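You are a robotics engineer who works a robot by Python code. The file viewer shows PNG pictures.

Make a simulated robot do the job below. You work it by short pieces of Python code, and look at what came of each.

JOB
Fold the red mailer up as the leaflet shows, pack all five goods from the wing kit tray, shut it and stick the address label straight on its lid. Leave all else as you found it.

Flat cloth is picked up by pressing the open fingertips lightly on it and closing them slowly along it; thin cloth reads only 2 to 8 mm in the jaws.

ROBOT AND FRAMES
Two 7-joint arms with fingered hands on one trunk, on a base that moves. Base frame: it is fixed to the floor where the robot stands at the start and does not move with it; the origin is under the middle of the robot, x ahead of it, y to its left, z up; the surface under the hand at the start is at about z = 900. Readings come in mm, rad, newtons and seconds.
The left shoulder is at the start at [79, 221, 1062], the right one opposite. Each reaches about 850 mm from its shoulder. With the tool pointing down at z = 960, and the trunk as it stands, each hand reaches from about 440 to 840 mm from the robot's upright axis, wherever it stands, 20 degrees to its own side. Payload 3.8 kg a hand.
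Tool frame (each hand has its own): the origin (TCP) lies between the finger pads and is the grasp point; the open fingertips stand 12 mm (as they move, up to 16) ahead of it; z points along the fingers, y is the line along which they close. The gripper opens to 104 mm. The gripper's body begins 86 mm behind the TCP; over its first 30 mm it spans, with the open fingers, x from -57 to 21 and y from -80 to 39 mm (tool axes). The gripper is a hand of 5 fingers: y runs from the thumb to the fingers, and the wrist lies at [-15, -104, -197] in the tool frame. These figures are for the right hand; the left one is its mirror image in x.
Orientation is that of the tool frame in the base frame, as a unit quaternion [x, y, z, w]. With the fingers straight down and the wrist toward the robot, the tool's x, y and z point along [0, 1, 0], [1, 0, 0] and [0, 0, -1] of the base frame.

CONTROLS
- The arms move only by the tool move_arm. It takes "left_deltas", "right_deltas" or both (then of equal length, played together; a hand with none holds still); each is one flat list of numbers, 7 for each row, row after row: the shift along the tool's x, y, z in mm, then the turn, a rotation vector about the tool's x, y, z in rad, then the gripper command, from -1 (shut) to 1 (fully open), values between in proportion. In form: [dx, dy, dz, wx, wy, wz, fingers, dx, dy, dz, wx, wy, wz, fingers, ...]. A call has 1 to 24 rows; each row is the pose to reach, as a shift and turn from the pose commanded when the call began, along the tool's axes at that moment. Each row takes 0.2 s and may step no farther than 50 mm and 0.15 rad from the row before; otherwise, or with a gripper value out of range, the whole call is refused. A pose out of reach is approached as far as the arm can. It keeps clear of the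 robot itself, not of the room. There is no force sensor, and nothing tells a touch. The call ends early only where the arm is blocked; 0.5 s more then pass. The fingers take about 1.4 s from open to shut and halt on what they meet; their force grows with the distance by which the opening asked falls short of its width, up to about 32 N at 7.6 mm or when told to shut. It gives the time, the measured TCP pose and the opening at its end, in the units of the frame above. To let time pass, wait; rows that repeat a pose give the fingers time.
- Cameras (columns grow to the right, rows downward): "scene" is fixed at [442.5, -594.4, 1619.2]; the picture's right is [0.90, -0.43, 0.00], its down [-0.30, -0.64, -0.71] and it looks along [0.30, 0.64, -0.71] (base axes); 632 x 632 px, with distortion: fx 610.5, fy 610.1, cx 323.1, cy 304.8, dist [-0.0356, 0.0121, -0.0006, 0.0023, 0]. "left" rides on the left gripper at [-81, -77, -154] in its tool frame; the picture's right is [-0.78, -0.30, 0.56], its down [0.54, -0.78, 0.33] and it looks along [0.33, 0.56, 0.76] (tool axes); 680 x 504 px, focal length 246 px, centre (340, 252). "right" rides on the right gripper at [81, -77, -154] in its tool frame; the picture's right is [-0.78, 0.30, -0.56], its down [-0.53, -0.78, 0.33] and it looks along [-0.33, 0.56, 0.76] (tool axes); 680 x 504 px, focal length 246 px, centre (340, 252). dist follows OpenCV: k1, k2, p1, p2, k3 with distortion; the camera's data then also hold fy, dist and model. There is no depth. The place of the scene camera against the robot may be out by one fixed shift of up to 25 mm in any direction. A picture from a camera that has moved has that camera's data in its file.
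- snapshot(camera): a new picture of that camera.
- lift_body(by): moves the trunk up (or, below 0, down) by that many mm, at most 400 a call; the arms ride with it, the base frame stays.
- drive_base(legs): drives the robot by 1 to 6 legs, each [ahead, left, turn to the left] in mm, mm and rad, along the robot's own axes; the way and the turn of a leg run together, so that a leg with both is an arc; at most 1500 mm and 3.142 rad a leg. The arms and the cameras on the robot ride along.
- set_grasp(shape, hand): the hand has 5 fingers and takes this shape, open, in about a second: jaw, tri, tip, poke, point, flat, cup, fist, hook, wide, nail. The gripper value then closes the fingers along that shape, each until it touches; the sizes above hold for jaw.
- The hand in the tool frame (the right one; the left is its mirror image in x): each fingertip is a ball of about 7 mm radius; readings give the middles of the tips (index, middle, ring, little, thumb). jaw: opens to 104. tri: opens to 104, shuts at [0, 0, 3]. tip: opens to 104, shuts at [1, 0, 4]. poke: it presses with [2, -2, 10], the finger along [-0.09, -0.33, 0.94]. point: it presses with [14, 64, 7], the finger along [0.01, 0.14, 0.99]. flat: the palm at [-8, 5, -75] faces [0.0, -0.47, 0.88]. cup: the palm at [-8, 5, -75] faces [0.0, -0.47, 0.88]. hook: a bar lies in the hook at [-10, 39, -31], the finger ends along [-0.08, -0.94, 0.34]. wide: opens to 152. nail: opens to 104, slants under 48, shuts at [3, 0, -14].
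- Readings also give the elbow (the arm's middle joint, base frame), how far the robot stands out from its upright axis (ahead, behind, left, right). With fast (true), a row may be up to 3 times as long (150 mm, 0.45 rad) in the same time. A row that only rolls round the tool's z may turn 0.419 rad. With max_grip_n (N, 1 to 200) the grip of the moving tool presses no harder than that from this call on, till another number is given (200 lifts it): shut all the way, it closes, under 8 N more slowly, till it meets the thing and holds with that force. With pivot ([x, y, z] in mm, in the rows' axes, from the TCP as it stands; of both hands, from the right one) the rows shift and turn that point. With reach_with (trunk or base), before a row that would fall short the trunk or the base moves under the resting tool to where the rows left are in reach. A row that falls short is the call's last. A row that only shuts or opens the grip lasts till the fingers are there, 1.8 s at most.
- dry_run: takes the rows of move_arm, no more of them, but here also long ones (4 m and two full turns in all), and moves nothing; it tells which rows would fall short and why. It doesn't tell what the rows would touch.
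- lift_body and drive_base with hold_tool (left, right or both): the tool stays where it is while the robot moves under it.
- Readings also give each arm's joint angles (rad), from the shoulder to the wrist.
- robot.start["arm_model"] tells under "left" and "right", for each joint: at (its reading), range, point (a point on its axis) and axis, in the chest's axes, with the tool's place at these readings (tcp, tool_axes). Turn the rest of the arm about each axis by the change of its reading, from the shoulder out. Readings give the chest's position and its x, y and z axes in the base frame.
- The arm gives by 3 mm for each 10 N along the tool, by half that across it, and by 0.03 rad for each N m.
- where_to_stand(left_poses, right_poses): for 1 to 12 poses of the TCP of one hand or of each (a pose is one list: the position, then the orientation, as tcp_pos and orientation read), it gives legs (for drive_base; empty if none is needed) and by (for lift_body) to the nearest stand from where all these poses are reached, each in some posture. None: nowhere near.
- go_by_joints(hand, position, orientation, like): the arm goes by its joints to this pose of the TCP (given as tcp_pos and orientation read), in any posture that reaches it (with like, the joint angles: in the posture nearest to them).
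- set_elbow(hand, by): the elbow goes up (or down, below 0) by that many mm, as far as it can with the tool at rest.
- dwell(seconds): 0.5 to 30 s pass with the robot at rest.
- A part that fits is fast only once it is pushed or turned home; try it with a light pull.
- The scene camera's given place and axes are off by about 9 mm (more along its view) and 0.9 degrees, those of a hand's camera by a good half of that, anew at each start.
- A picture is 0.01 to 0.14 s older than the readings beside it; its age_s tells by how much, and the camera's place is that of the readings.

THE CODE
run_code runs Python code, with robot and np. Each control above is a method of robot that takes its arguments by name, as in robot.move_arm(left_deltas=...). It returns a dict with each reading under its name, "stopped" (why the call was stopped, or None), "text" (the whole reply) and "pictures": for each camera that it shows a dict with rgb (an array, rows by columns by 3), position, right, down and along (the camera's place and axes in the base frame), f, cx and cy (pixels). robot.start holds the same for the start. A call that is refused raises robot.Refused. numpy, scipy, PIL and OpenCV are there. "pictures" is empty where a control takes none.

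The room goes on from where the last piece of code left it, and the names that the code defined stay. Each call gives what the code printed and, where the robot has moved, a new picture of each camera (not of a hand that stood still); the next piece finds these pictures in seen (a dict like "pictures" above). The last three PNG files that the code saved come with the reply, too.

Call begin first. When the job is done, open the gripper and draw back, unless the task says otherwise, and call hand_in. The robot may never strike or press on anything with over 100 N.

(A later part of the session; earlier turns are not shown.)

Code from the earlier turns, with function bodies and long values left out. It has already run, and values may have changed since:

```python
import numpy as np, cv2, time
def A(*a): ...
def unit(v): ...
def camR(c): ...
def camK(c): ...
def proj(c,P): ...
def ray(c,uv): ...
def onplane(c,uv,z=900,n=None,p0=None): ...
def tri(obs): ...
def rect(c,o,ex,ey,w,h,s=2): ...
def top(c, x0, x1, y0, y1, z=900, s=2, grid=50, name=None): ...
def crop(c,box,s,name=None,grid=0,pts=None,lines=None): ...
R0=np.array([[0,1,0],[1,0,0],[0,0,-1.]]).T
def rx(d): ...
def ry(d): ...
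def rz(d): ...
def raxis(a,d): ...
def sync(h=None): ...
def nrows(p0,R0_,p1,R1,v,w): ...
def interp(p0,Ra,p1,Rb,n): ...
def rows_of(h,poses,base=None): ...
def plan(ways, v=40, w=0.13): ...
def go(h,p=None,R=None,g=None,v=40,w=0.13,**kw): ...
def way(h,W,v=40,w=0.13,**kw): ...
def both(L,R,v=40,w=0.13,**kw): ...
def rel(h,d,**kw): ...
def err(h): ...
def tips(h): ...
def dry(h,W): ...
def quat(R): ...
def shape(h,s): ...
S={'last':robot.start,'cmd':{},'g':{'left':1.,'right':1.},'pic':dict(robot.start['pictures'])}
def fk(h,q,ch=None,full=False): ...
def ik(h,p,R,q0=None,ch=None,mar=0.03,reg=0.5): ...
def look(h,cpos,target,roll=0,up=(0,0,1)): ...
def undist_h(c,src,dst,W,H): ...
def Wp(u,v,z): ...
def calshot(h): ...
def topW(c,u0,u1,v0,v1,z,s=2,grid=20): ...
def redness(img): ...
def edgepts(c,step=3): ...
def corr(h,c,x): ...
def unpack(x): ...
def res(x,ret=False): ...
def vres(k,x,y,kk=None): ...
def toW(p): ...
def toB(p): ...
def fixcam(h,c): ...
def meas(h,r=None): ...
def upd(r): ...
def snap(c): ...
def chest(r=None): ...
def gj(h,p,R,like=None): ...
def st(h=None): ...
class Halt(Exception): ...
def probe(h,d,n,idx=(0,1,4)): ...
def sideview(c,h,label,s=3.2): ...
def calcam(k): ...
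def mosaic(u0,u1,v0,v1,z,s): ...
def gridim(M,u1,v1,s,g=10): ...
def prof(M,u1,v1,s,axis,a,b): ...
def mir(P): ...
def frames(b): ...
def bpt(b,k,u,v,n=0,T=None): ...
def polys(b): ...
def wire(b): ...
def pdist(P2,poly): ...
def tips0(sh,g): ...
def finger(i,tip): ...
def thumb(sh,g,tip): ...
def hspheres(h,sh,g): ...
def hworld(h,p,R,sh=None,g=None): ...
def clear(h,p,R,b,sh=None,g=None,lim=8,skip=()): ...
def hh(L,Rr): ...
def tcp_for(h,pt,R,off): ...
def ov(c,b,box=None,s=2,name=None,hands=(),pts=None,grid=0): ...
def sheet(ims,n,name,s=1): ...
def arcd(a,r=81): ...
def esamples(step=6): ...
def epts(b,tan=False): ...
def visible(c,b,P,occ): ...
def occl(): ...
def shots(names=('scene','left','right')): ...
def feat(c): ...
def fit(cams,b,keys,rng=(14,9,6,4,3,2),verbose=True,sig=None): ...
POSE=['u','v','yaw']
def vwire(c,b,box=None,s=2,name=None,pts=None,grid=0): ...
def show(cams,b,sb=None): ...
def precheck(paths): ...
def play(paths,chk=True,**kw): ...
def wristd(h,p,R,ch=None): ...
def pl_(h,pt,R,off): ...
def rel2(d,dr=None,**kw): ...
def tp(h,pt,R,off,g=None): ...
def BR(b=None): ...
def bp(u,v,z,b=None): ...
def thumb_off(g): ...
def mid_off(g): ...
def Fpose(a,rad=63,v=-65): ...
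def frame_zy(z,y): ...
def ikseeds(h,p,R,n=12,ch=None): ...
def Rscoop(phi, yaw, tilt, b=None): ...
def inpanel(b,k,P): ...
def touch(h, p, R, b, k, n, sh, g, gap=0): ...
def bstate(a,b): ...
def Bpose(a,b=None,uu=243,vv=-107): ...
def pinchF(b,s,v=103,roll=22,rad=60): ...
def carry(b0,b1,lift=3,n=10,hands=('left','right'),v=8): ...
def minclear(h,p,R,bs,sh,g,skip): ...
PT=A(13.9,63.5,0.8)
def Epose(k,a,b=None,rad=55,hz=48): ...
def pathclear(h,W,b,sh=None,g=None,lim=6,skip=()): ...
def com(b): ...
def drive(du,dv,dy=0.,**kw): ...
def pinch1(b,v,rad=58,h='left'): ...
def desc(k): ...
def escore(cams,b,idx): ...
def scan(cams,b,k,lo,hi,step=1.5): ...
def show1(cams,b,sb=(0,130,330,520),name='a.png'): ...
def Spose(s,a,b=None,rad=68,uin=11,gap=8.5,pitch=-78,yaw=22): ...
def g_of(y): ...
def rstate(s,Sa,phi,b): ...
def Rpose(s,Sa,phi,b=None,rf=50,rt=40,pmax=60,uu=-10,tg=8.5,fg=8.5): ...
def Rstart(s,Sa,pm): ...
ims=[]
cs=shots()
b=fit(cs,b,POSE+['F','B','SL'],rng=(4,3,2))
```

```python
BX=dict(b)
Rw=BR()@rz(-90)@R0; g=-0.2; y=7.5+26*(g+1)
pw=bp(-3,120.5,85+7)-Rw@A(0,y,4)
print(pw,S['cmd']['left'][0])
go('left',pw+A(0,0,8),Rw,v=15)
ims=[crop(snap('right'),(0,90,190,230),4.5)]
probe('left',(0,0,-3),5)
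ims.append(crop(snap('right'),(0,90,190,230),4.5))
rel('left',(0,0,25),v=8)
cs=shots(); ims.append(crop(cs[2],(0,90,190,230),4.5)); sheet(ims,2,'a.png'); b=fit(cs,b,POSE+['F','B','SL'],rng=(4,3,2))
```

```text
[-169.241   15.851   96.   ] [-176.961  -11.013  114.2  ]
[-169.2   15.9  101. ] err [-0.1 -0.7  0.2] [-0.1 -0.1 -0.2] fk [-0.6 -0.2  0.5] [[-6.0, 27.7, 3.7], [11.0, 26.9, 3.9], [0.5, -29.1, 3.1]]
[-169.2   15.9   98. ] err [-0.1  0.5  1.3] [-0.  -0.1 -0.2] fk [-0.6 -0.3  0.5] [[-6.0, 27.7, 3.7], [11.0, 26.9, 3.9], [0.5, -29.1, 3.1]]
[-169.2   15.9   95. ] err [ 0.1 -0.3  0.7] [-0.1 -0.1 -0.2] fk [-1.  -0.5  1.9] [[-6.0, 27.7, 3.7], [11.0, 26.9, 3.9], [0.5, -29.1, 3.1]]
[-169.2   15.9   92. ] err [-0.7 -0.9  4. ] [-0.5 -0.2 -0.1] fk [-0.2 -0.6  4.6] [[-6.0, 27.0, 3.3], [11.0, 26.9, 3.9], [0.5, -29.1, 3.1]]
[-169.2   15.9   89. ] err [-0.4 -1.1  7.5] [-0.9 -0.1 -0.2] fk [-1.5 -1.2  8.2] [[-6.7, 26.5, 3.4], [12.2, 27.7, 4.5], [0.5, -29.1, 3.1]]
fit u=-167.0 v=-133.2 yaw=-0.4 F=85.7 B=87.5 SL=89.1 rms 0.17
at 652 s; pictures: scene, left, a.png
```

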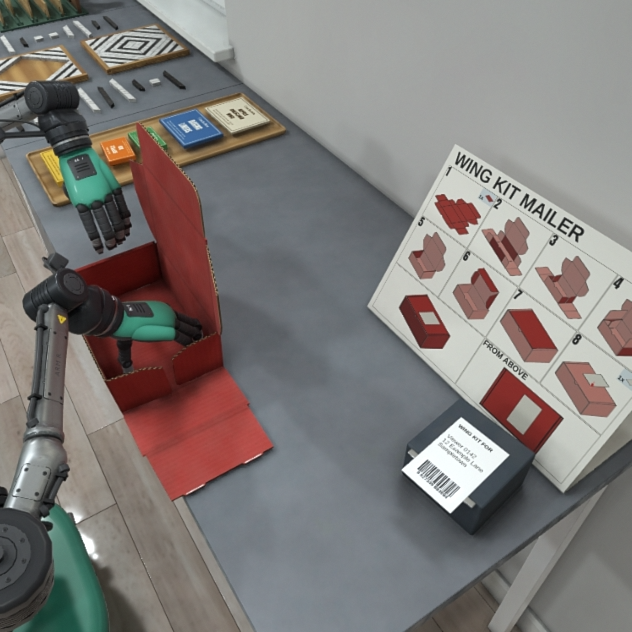

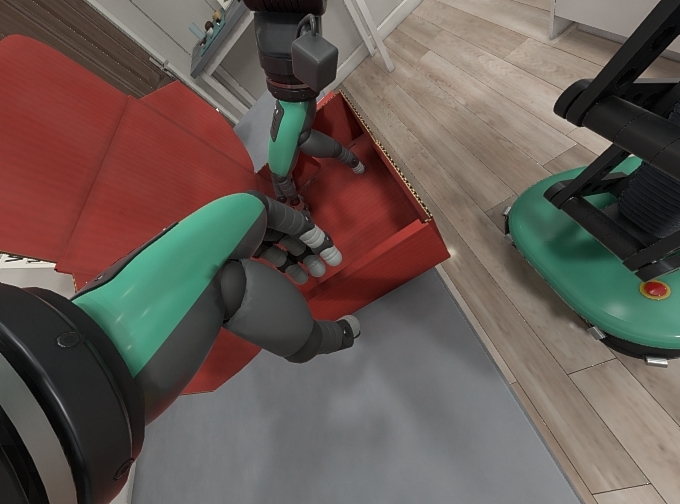

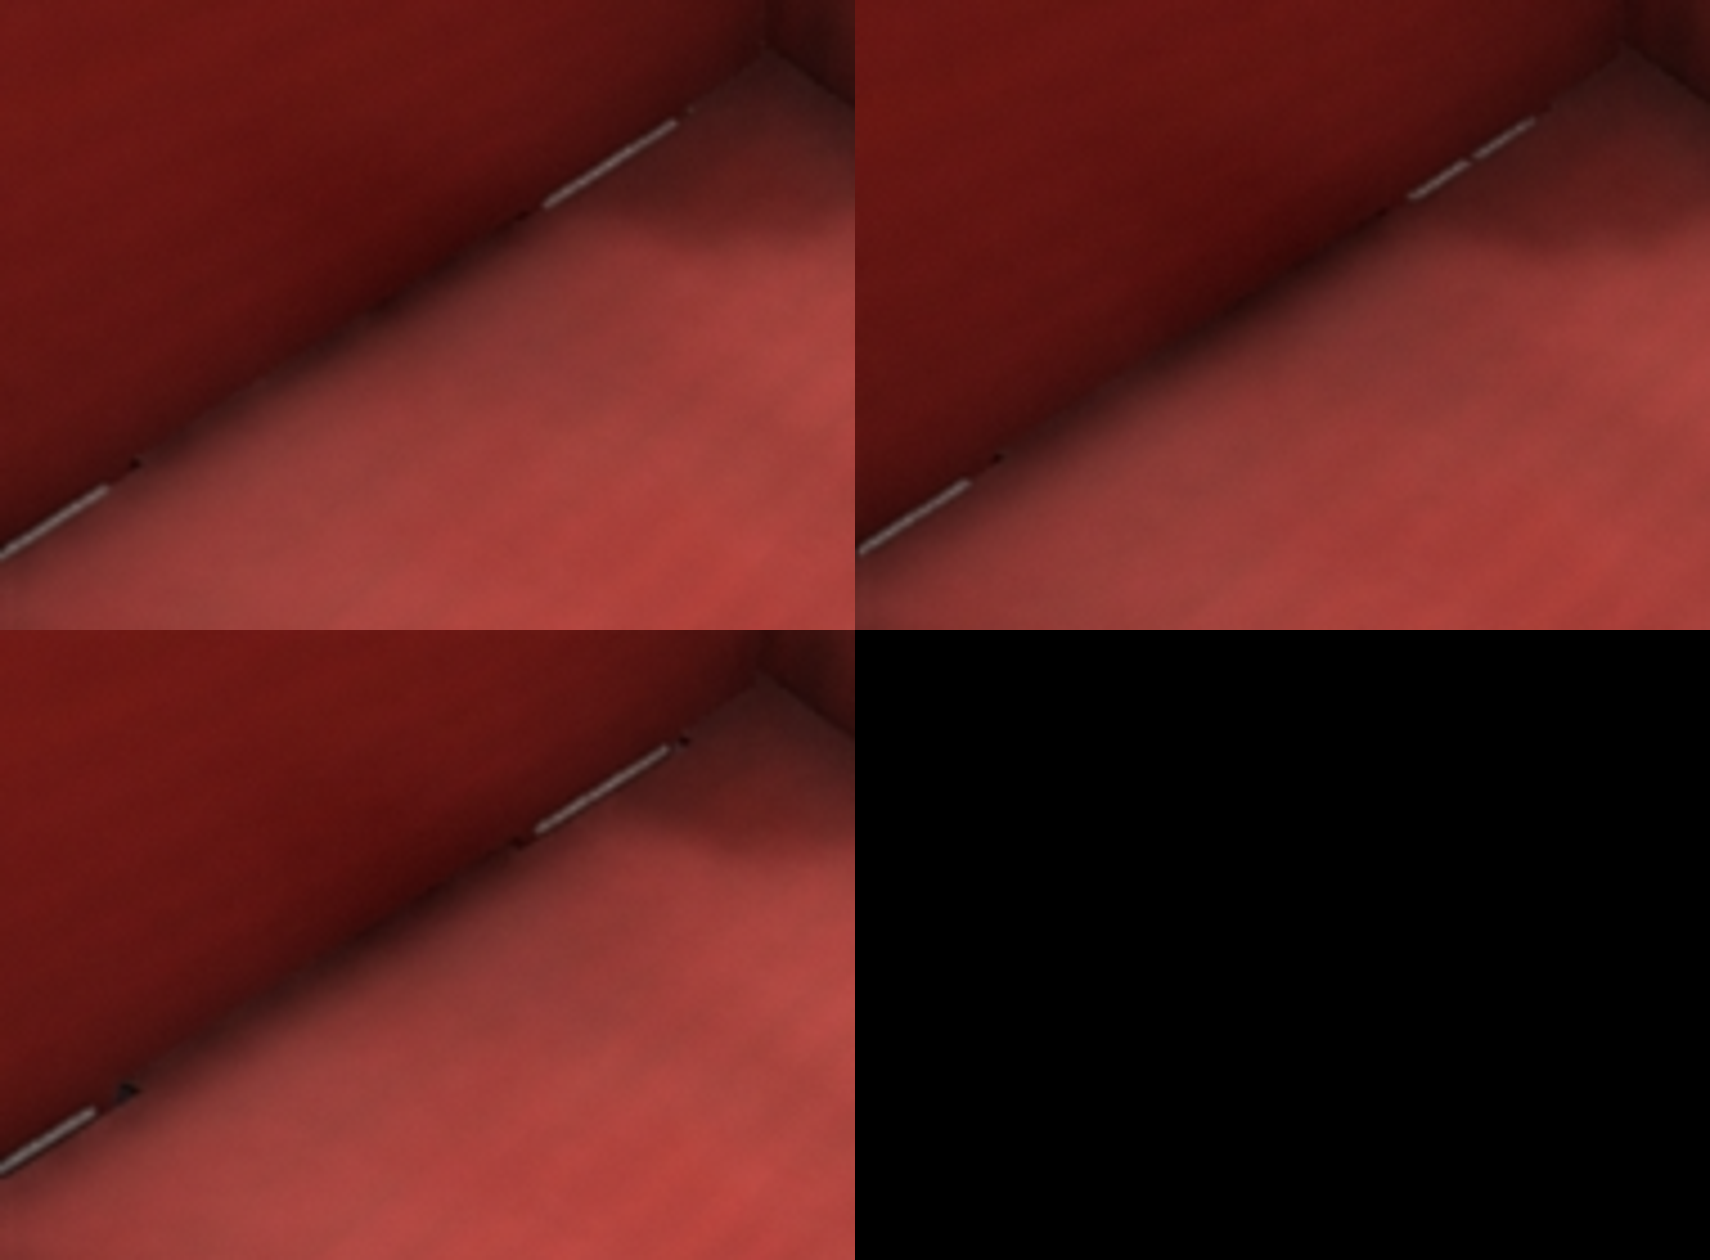

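```python
rel('right',(0,0,14),v=5); way('right',[(S['cmd']['right'][0]+A(-6,0,40),),(S['cmd']['right'][0]+A(-25,0,130),)],v=25)
Wr=[(A(-240,-300,160),rz(55)@ry(-35)@R0)]
print(pathclear('right',Wr,b,lim=20)); way('right',Wr); shape('right','point')
Wl=[(S['cmd']['left'][0]+A(-25,10,30),),(A(-195,35,150),R0,0.85)]
print(pathclear('left',Wl,b,lim=20)); way('left',Wl)
drive(0,-113)
cs=shots(); b=fit(cs,b,POSE+['F','B','lid','DR','DL','eFR','eBR','SL'],rng=(5,3,2)); BX=dict(b)
ph,Rh=bp(6,50,13),BR()@R0
print(clear('left',ph,Rh,b,'jaw',0.85,lim=20)); st(); show1(cs,b)
```

```text
{}
{}
chest [-650. -188.  266.] hd 0.1
fit u=-166.7 v=-132.1 yaw=-0.2 F=85.1 B=87.1 lid=-0.0 DR=17.5 DL=2.2 eFR=82.3 eBR=88.6 SL=89.0 rms 0.18
{'base': ('idx3', -1.5), 'B': ('mid2', 5.2), 'eBL': ('lit1', 17.5), 'PL': ('lit1', 13.3), 'IL': ('lit1', 13.3), 'table': ('idx3', 0.3)}
left jaw p [-194.2  -77.7  150. ] err [0. 0. 0.] [0. 0. 0.] w 96.3 q [ 1.42  0.79 -1.    2.19  0.99 -1.77  1.15] elb [-394.  223.  213.]
right point p [-239.9 -415.2  159.6] err [0. 0. 0.] [0. 0. 0.] w 96.1 q [ 1.36  1.83 -1.26  2.26  2.7  -0.56 -1.18] elb [-648. -700.  282.]
at 667 s; pictures: scene, right, left, a.png
```

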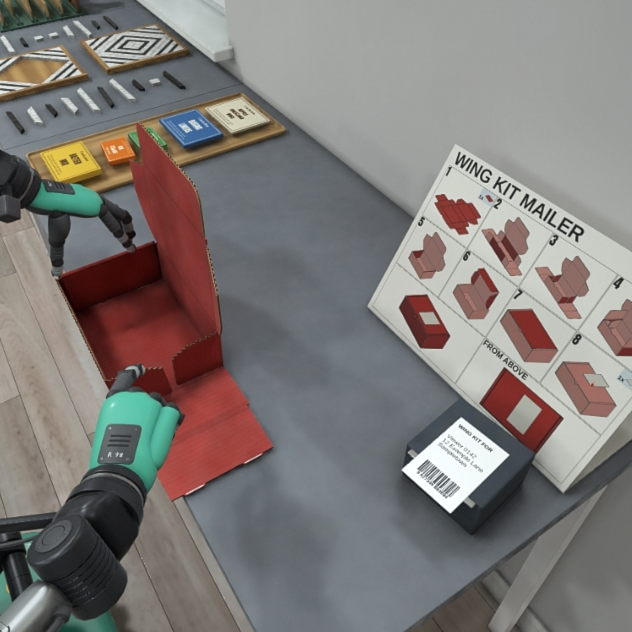

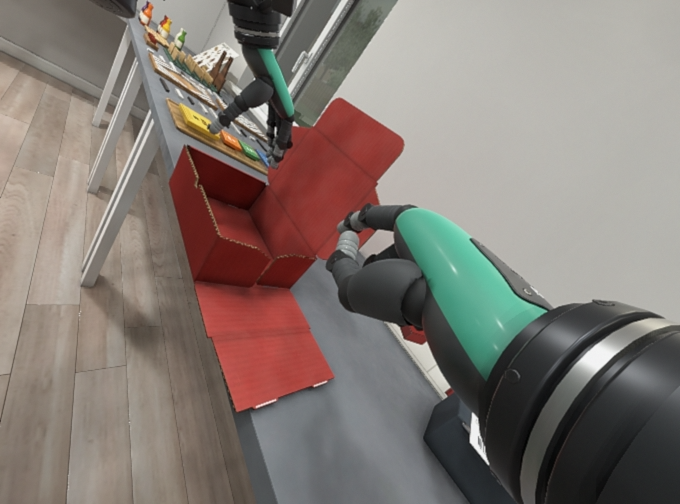

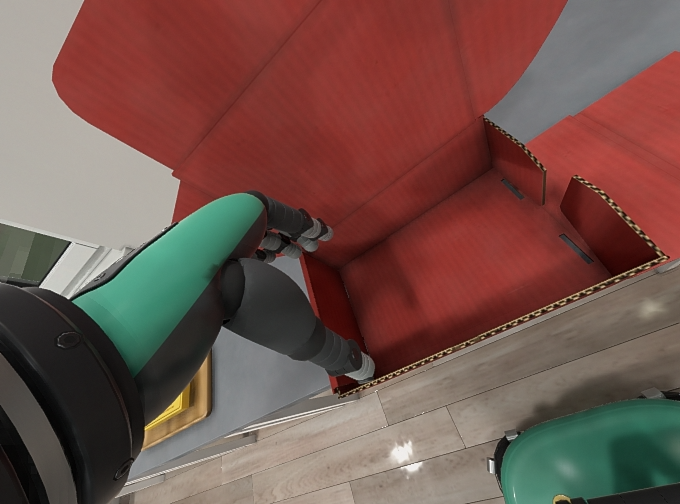

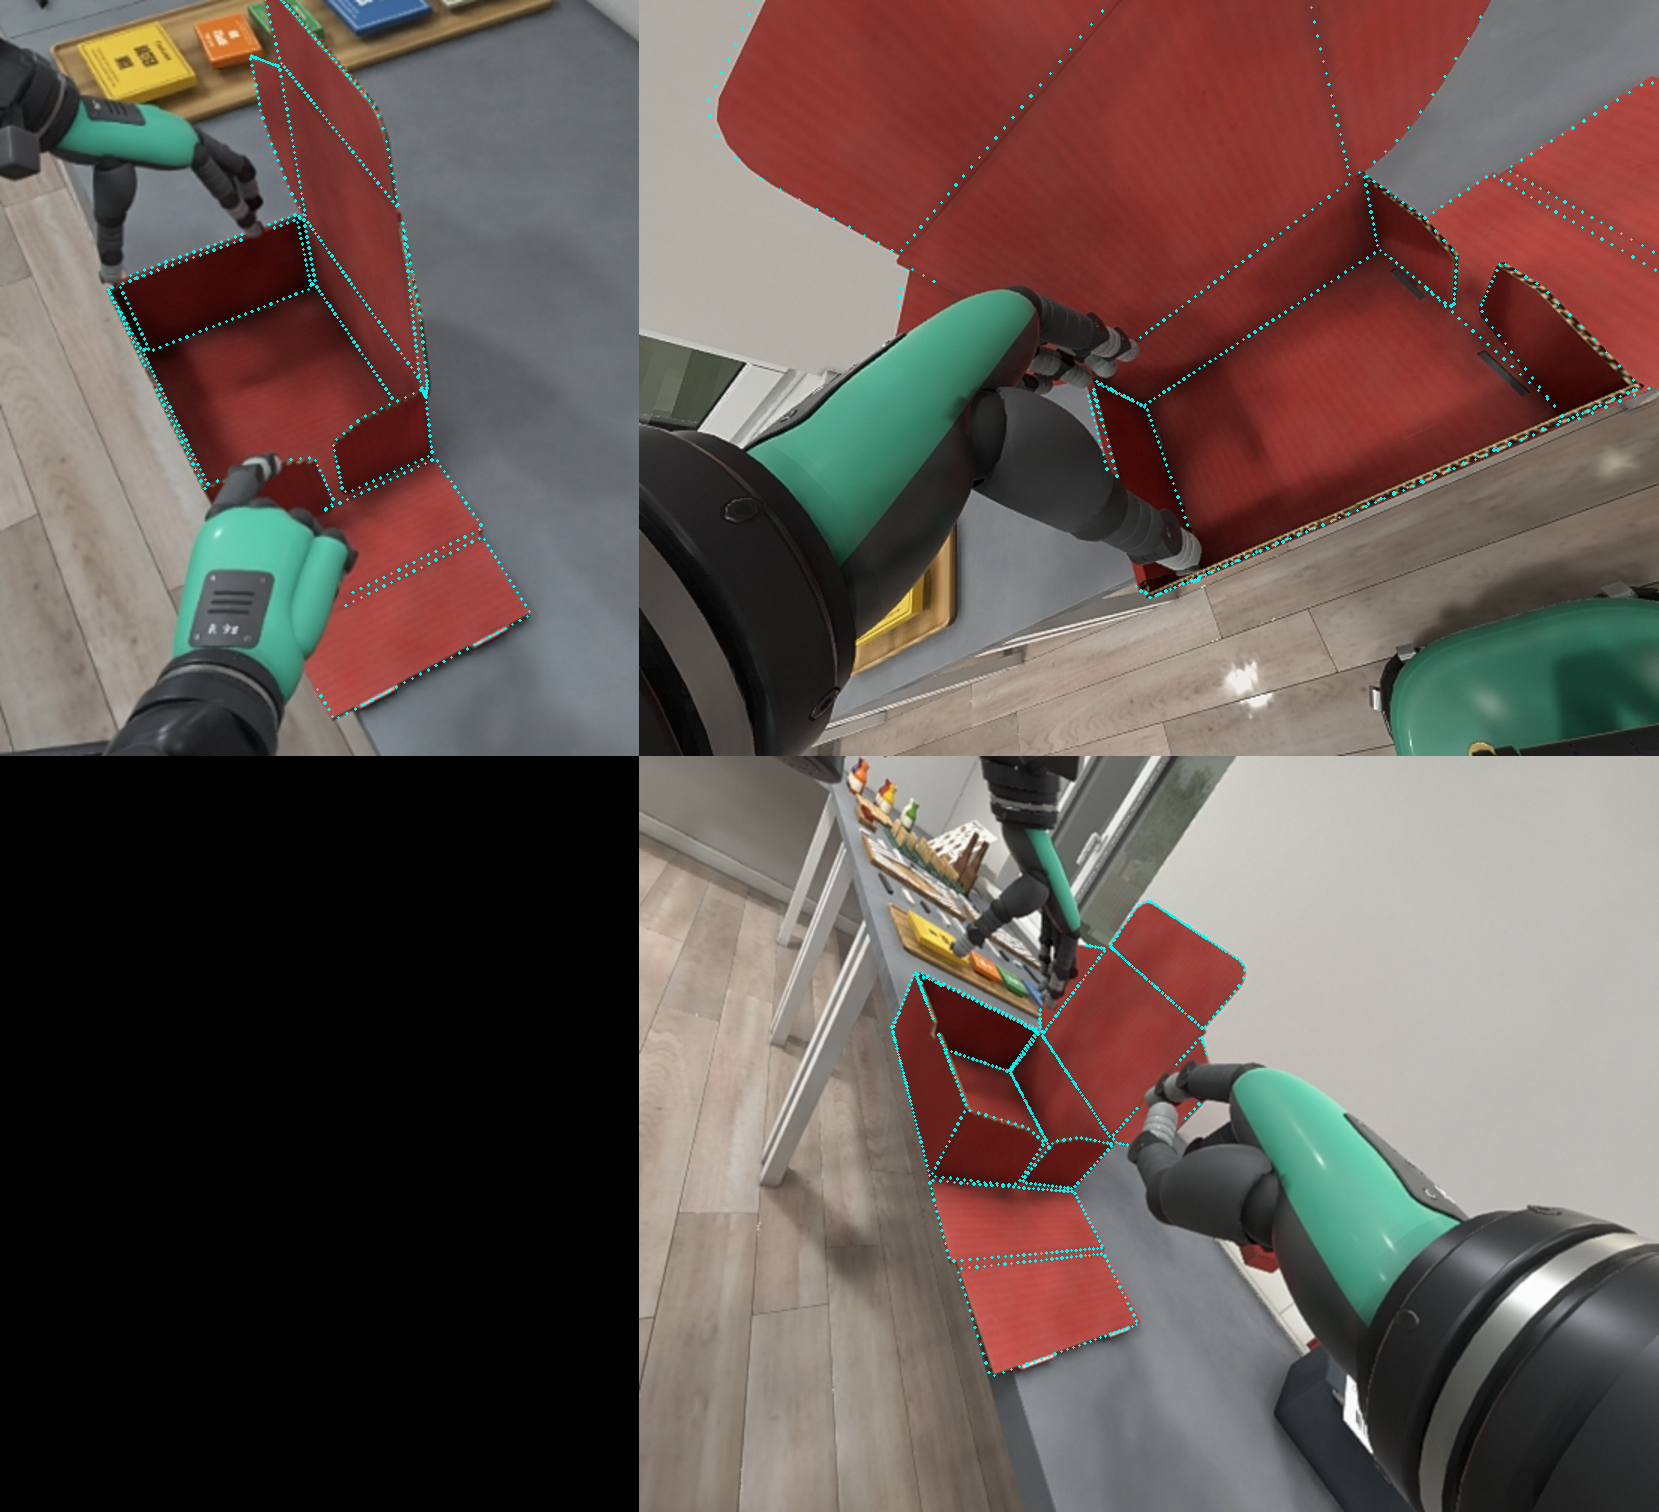

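```python
ph,Rh=bp(6,-15,13),BR()@R0
way('left',[(ph+A(-10,0,110),Rh,0.85),(ph+A(-4,0,25),Rh,0.85)],v=30)
go('left',ph+A(0,0,2),v=10); go('left',ph+A(0,0,-9),v=4); st('left')
def Dpush(a):
    R=BR()@rz(25)@ry(-50)@R0; bb=dict(BX,DR=a); return tcp_for('right',bpt(bb,'DR',250,-(114.2+54),8.5),R,PT),R
for a in (35,17,0,-25):
    p,R=Dpush(a); print(a,p.round(0),wristd('right',p,R),clear('right',p,R,dict(b,DR=a),'point',1,lim=15),hh((*meas('left'),'jaw',0.85),(p,R,'point',1)))
def swing(h,p,R,like):
    qa=np.array(S['last'][h+'_joint angles']); qb,e=ik(h,p,R,like); print('target q',qb.round(2),round(e,1))
    for t in np.linspace(0,1,7):
        P,Q,pts=fk(h,qa+(qb-qa)*t,full=True); print(round(t,2),P.round(0),'elb',pts[3].round(0),'wr',pts[5].round(0))
    return qb
pf,Rf=A(-250,-440,200),Dpush(0)[1]
qb=swing('right',pf,Rf,[0.3,0.6,0.2,2.1,1.8,-1.5,-0.67])
```

```text
left jaw p [-160.8 -148.9   12.3] err [ 0.  -1.8  8.3] [ 0.  -1.2 -0.1] w 95.2 q [ 1.26  0.6  -1.27  2.01  0.61 -1.56  1.26] elb [-376.  175.  156.]
35 [-147. -316.  125.] 288 {'DR': ('idx3', 0.5)} (73.7, 'cam', 'cam')
17 [-133. -326.  124.] 302 {'DR': ('idx3', 0.5)} (71.7, 'cam', 'cam')
0 [-118. -331.  123.] 318 {'DR': ('idx3', 0.5)} (67.5, 'cam', 'cam')
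-25 [ -94. -329.  122.] 341 {'DR': ('idx3', 0.5)} (57.2, 'cam', 'cam')
target q [ 0.32 -0.    0.72  2.48  1.19 -1.56 -0.5 ] 27.8
0.0 [-243. -415.  162.] elb [-654. -700.  283.] wr [-345. -587.  264.]
0.17 [-277. -309.  179.] elb [-571. -701.  256.] wr [-317. -495.  295.]
0.33 [-308. -246.  209.] elb [-507. -678.  205.] wr [-322. -435.  328.]
0.5 [-312. -228.  254.] elb [-470. -636.  138.] wr [-340. -425.  355.]
0.67 [-286. -260.  294.] elb [-465. -578.   70.] wr [-357. -462.  358.]
0.83 [-246. -344.  287.] elb [-489. -508.   12.] wr [-376. -522.  321.]
1.0 [-236. -452.  199.] elb [-535. -429.  -23.] wr [-415. -577.  246.]
at 671 s; pictures: scene, left
```

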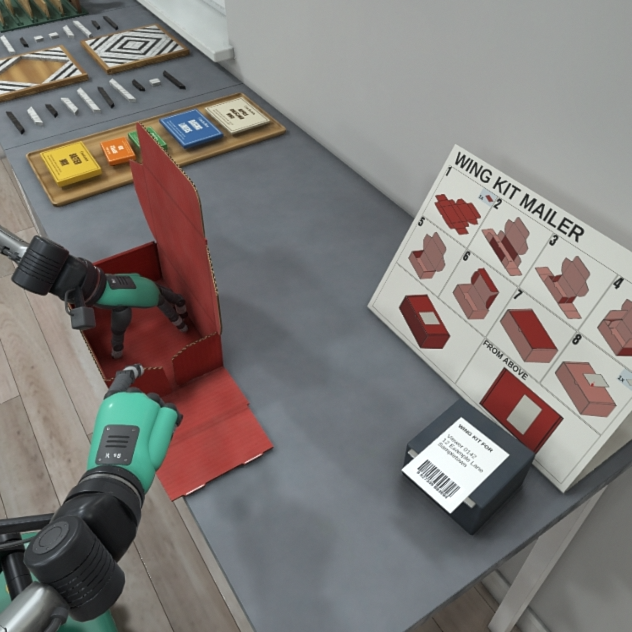

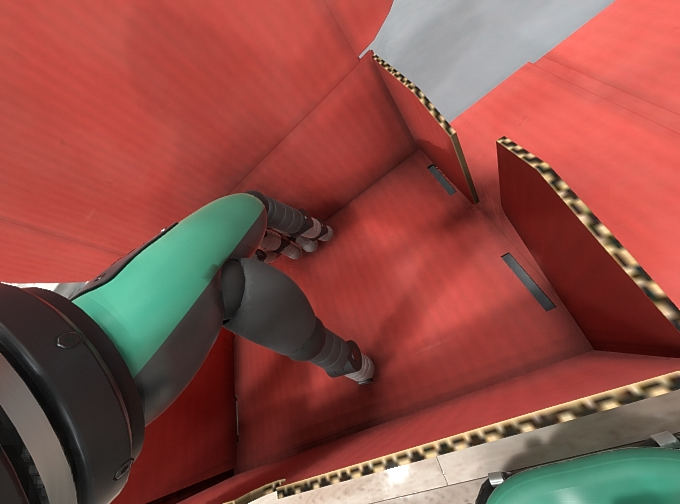

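```python
Wr=[(A(-150,-430,170),rz(85)@ry(-40)@R0)]
print(pathclear('right',Wr,b,lim=25),wristd('right',*Wr[0])); way('right',Wr); st('right')
r=upd(robot.set_elbow(hand='right',by=-200)); print(r['stopped']); st('right')
def Dpush(a):
    R=BR()@rz(40)@ry(-50)@R0; bb=dict(BX,DR=a); return tcp_for('right',bpt(bb,'DR',250,-(114.2+54),8.5),R,PT),R
for a in (35,17,0,-25):
    p,R=Dpush(a); print(a,p.round(0),wristd('right',p,R),clear('right',p,R,dict(b,DR=a),'point',1,lim=15),hh((*meas('left'),'jaw',0.85),(p,R,'point',1)))
p,R=Dpush(35); W=[(p+A(-25,-40,0),R),(p,R)]; print(pathclear('right',W,b,lim=15)); r=dry('right',W+[Dpush(-25)])
```

```text
{} 513
right point p [-151.7 -430.4  171.4] err [-1.7 -0.4  1.4] [ 0.1 -0.3  0.1] w 96.1 q [ 1.42  1.2  -1.22  1.41  2.77 -1.31 -1.43] elb [-480. -672.  234.]
None
right point p [-152.  -430.5  171.2] err [-2.  -0.5  1.2] [ 0.1 -0.3 -0. ] w 96.1 q [ 0.84  0.49  0.18  1.42  1.79 -1.86 -0.98] elb [-422. -553.   83.]
35 [-138. -323.  125.] 335 {'DR': ('idx3', 0.5)} (93.3, 'cam', 'th3')
17 [-124. -333.  124.] 351 {'DR': ('idx3', 0.5)} (110.0, 'cam', 'th2')
0 [-109. -338.  123.] 366 {'DR': ('idx3', 0.5)} (112.0, 'cam', 'cam')
-25 [ -86. -336.  122.] 389 {'DR': ('idx3', 0.5)} (106.9, 'cam', 'cam')
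{}
every row is in reach
right fingertips at the last pose, as now bent (base frame): [[590.0, -28.0, 1071.0], [546.0, -108.0, 1054.0], [553.0, -123.0, 1055.0], [560.0, -133.0, 1058.0], [558.0, -54.0, 1063.0]]
at 675 s; pictures: scene, right
```

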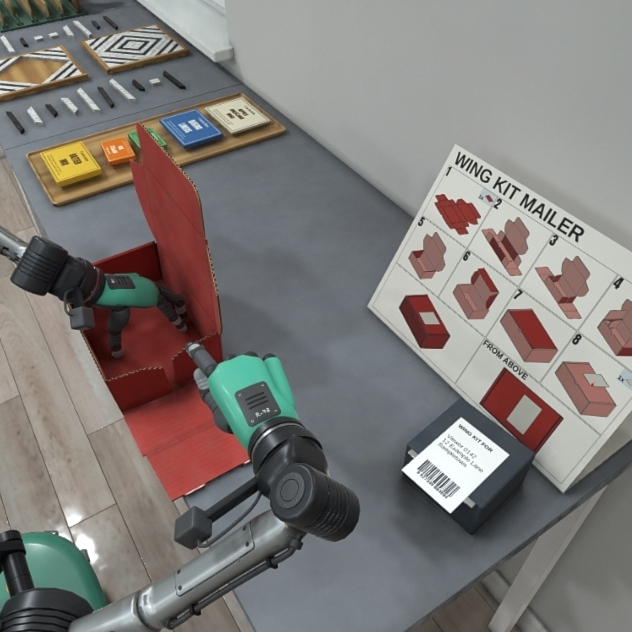

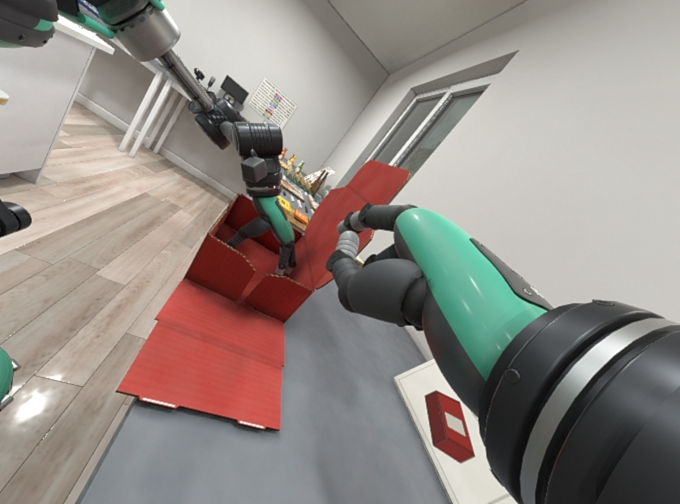

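```python
way('right',W,v=25)
way('right',[Dpush(a) for a in (20,10,0,-10,-20,-30)],v=8)
cs=shots(); bb=scan(cs,b,'B',70,92,1); bb=scan(cs,bb,'lid',-20,8,1); bb=scan(cs,bb,'DR',-40,20); bb=fit(cs,bb,POSE+['B','lid','DR'],rng=(5,3,2)); show1(cs,bb,name='b.png')
way('right',[Dpush(a) for a in (-10,10,35)],v=12)
cs=shots(); b=scan(cs,b,'B',70,92,1); b=scan(cs,b,'lid',-20,8,1); b=scan(cs,b,'DR',-20,25); b=fit(cs,b,POSE+['B','lid','DR'],rng=(5,3,2)); show1(cs,b)
```

```text
scan B 79.0 peak/median 3.1
scan lid 1.0 peak/median 6.6
scan DR -7.0 peak/median 2.0
fit u=-166.1 v=-132.3 yaw=-0.2 B=84.4 lid=-6.8 DR=-9.0 rms 0.19
scan B 83.0 peak/median 3.2
scan lid 0.0 peak/median 4.5
scan DR -0.5 peak/median 2.0
fit u=-166.1 v=-131.9 yaw=-0.3 B=85.3 lid=-3.2 DR=-1.6 rms 0.18
at 682 s; pictures: scene, right, left, b.png, a.png
```

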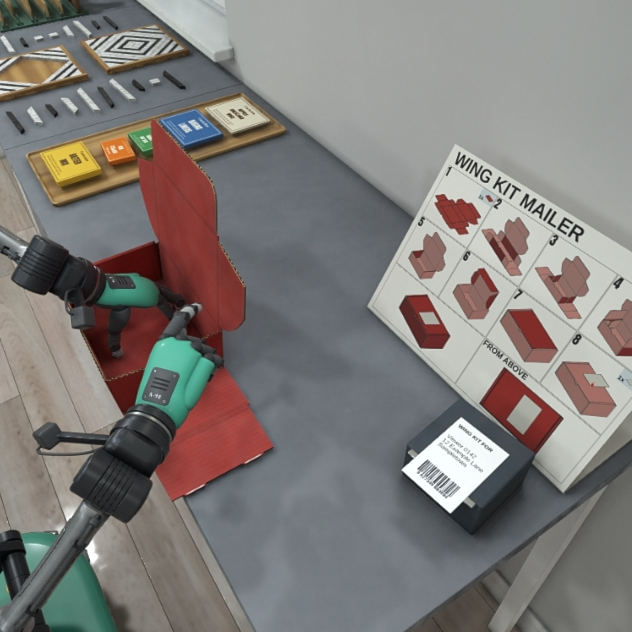

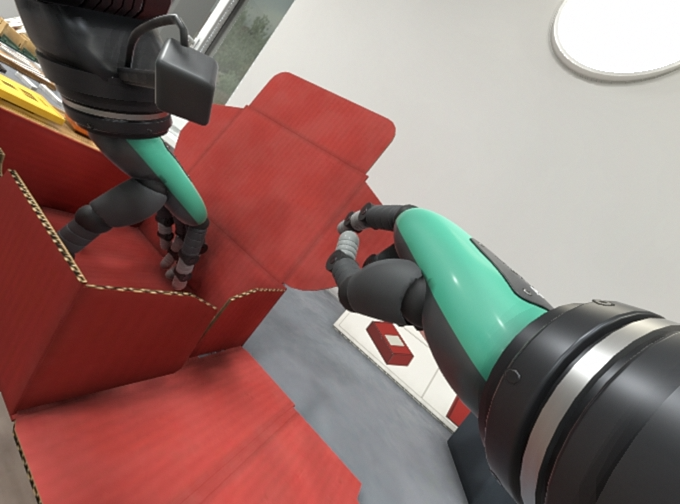

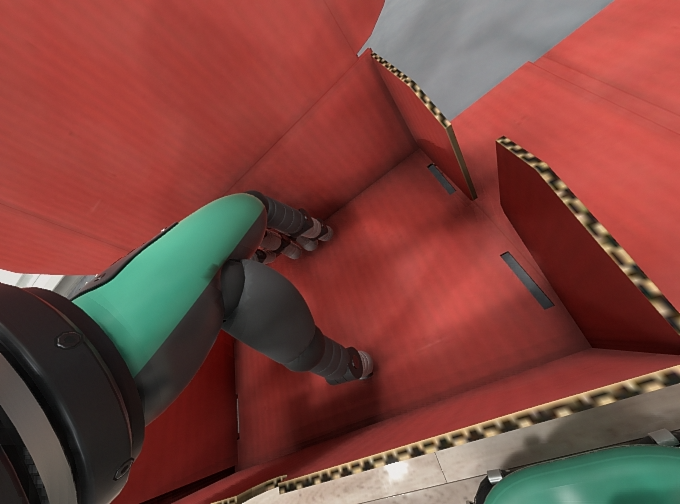

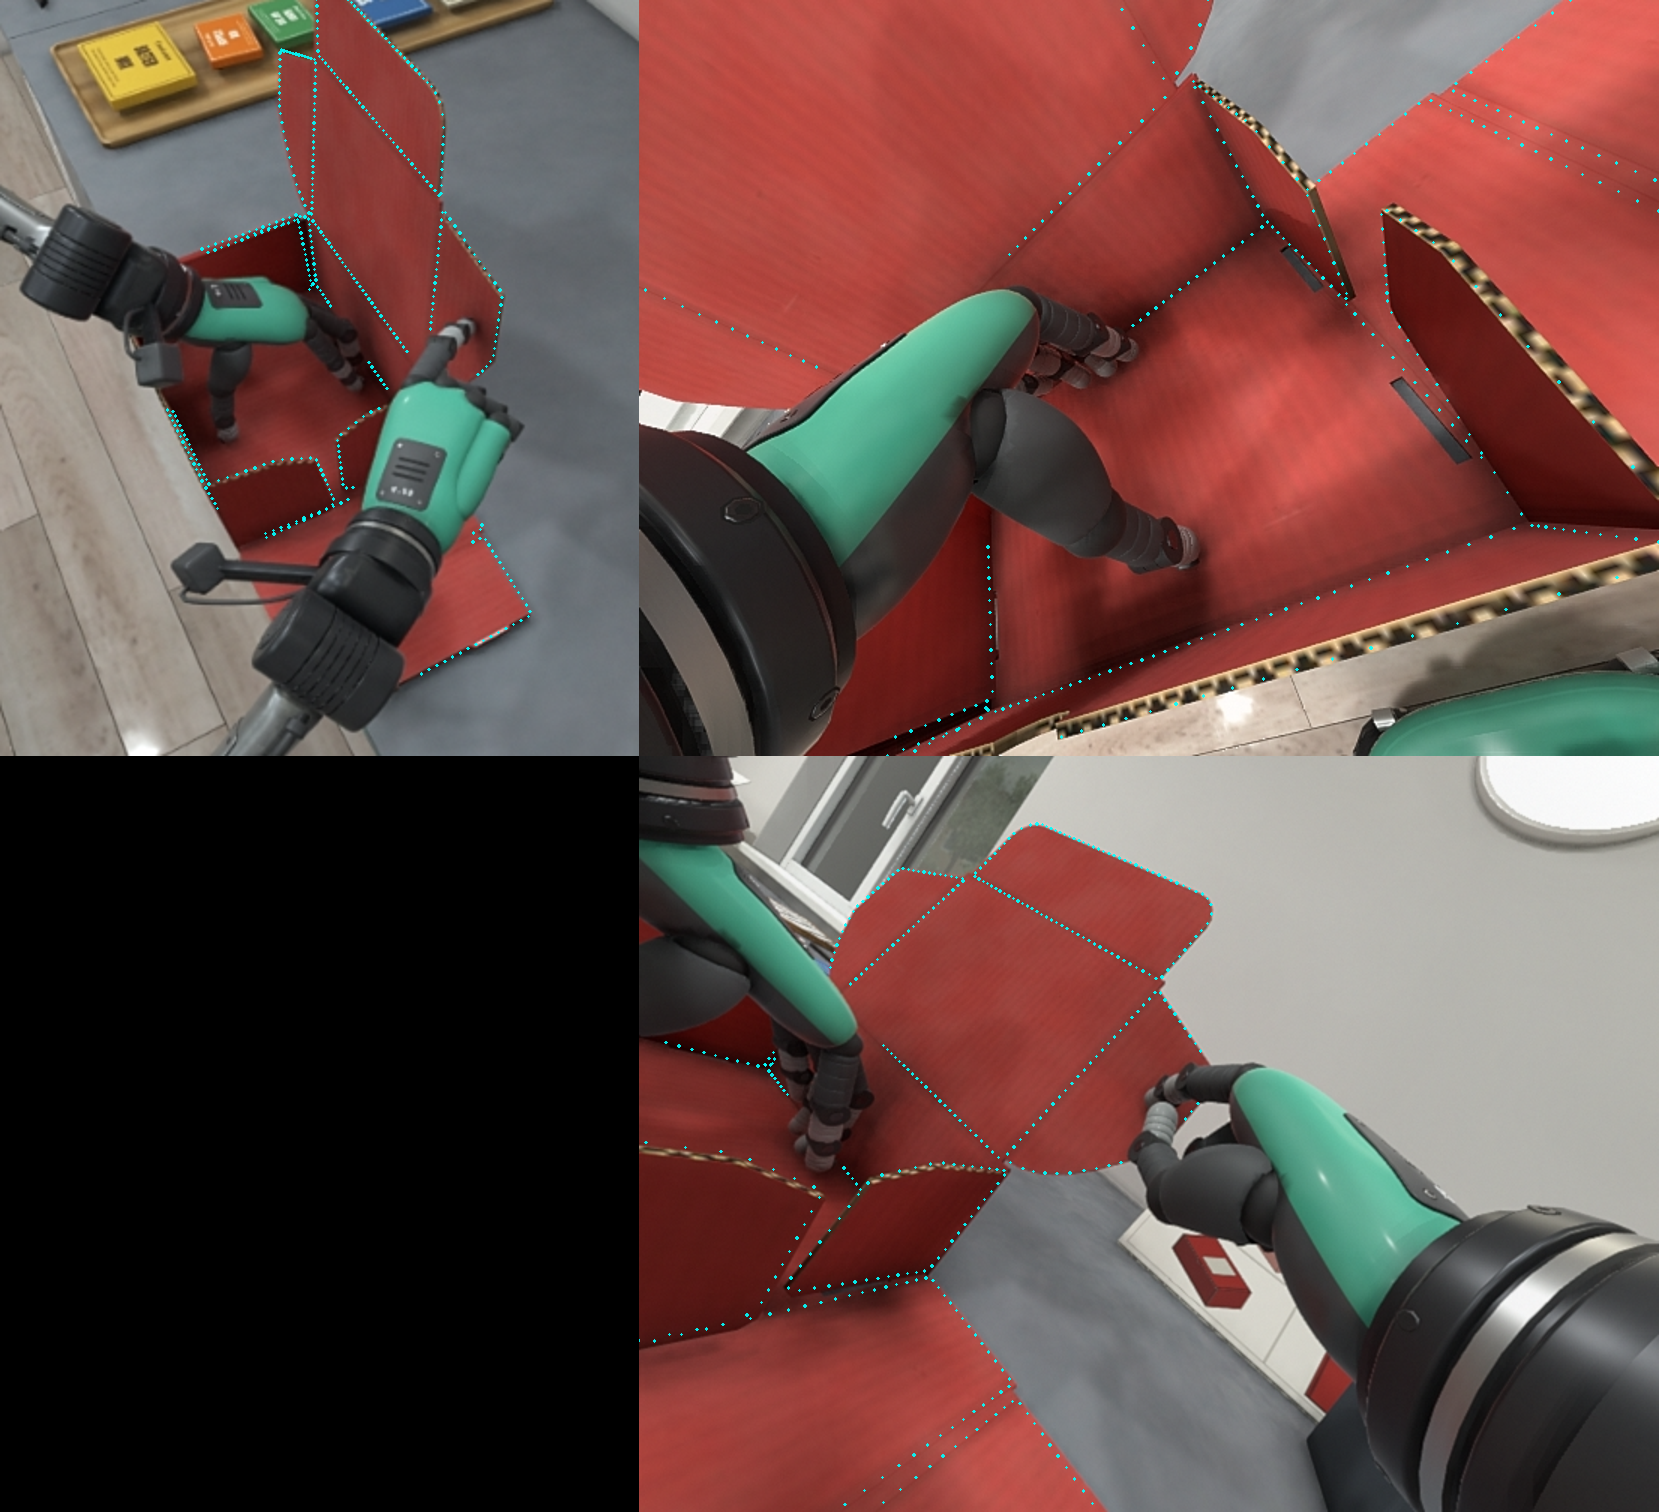

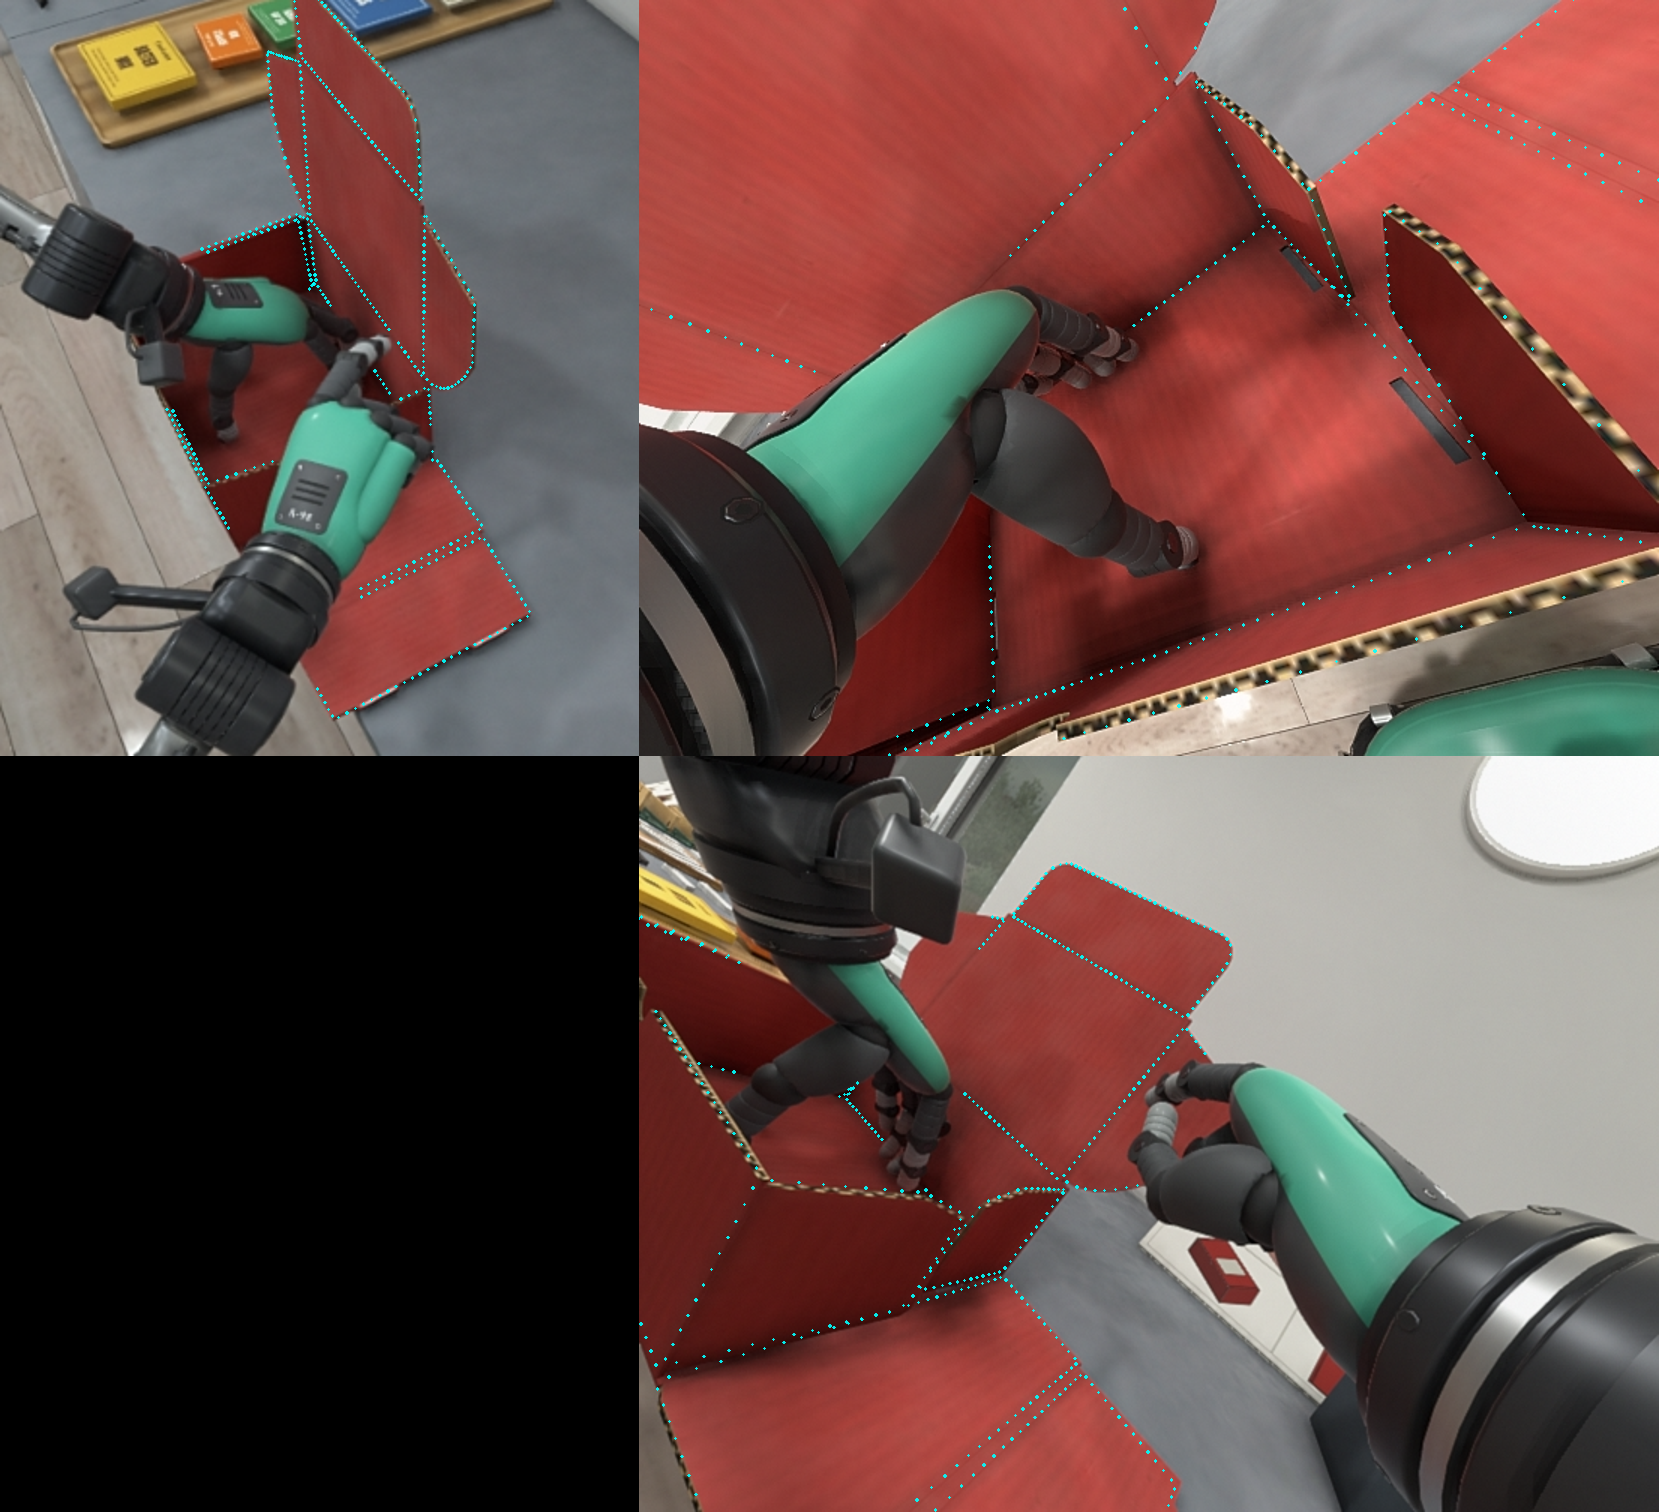

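```python
BX=dict(b)
p0,Rs=Spose(-1,-8,uin=10); pc,Rc=S['cmd']['right']
print(p0+Rs@PT)
W=[(pc+A(-30,-50,0),Rc),(A(-250,-394,80),rz(55)@ry(-52)@R0),(p0+A(-70,-30,60),Rs),(p0+A(-50,-15,0),Rs),(p0+A(-14,0,0),Rs)]
print(pathclear('right',W,b,lim=12)); r=dry('right',W+[Spose(-1,a) for a in (0,30,60,90)])
way('right',W,v=30); st('right'); print(tips('right')[0])
cs=shots(); b=fit(cs,b,POSE+['F','B','lid'],rng=(4,3,2))
edge=np.array([[-228,v,0] for v in np.arange(-500,-100,10)])
crop(cs[2],(180,100,480,330),4,'b.png',pts=edge)
```

```text
[-239.739 -322.962  -15.381]
{'SR': ('idx3', 10.3, '27/28')}
every row is in reach
right fingertips at the last pose, as now bent (base frame): [[411.0, -15.0, 969.0], [361.0, -69.0, 914.0], [362.0, -85.0, 912.0], [365.0, -98.0, 913.0], [380.0, -27.0, 945.0]]
right point p [-262.3 -340.2  -75.9] err [-0.7  0.8  1.4] [ 0.  -0.   0.1] w 96.1 q [-0.48  0.25 -0.1   1.83 -0.1   0.83  0.26] elb [-748. -477.    5.]
[-254.575 -324.874  -15.053]
fit u=-166.4 v=-132.1 yaw=-0.4 F=85.8 B=85.5 lid=-3.6 rms 0.17
at 689 s; pictures: scene, right, b.png
```

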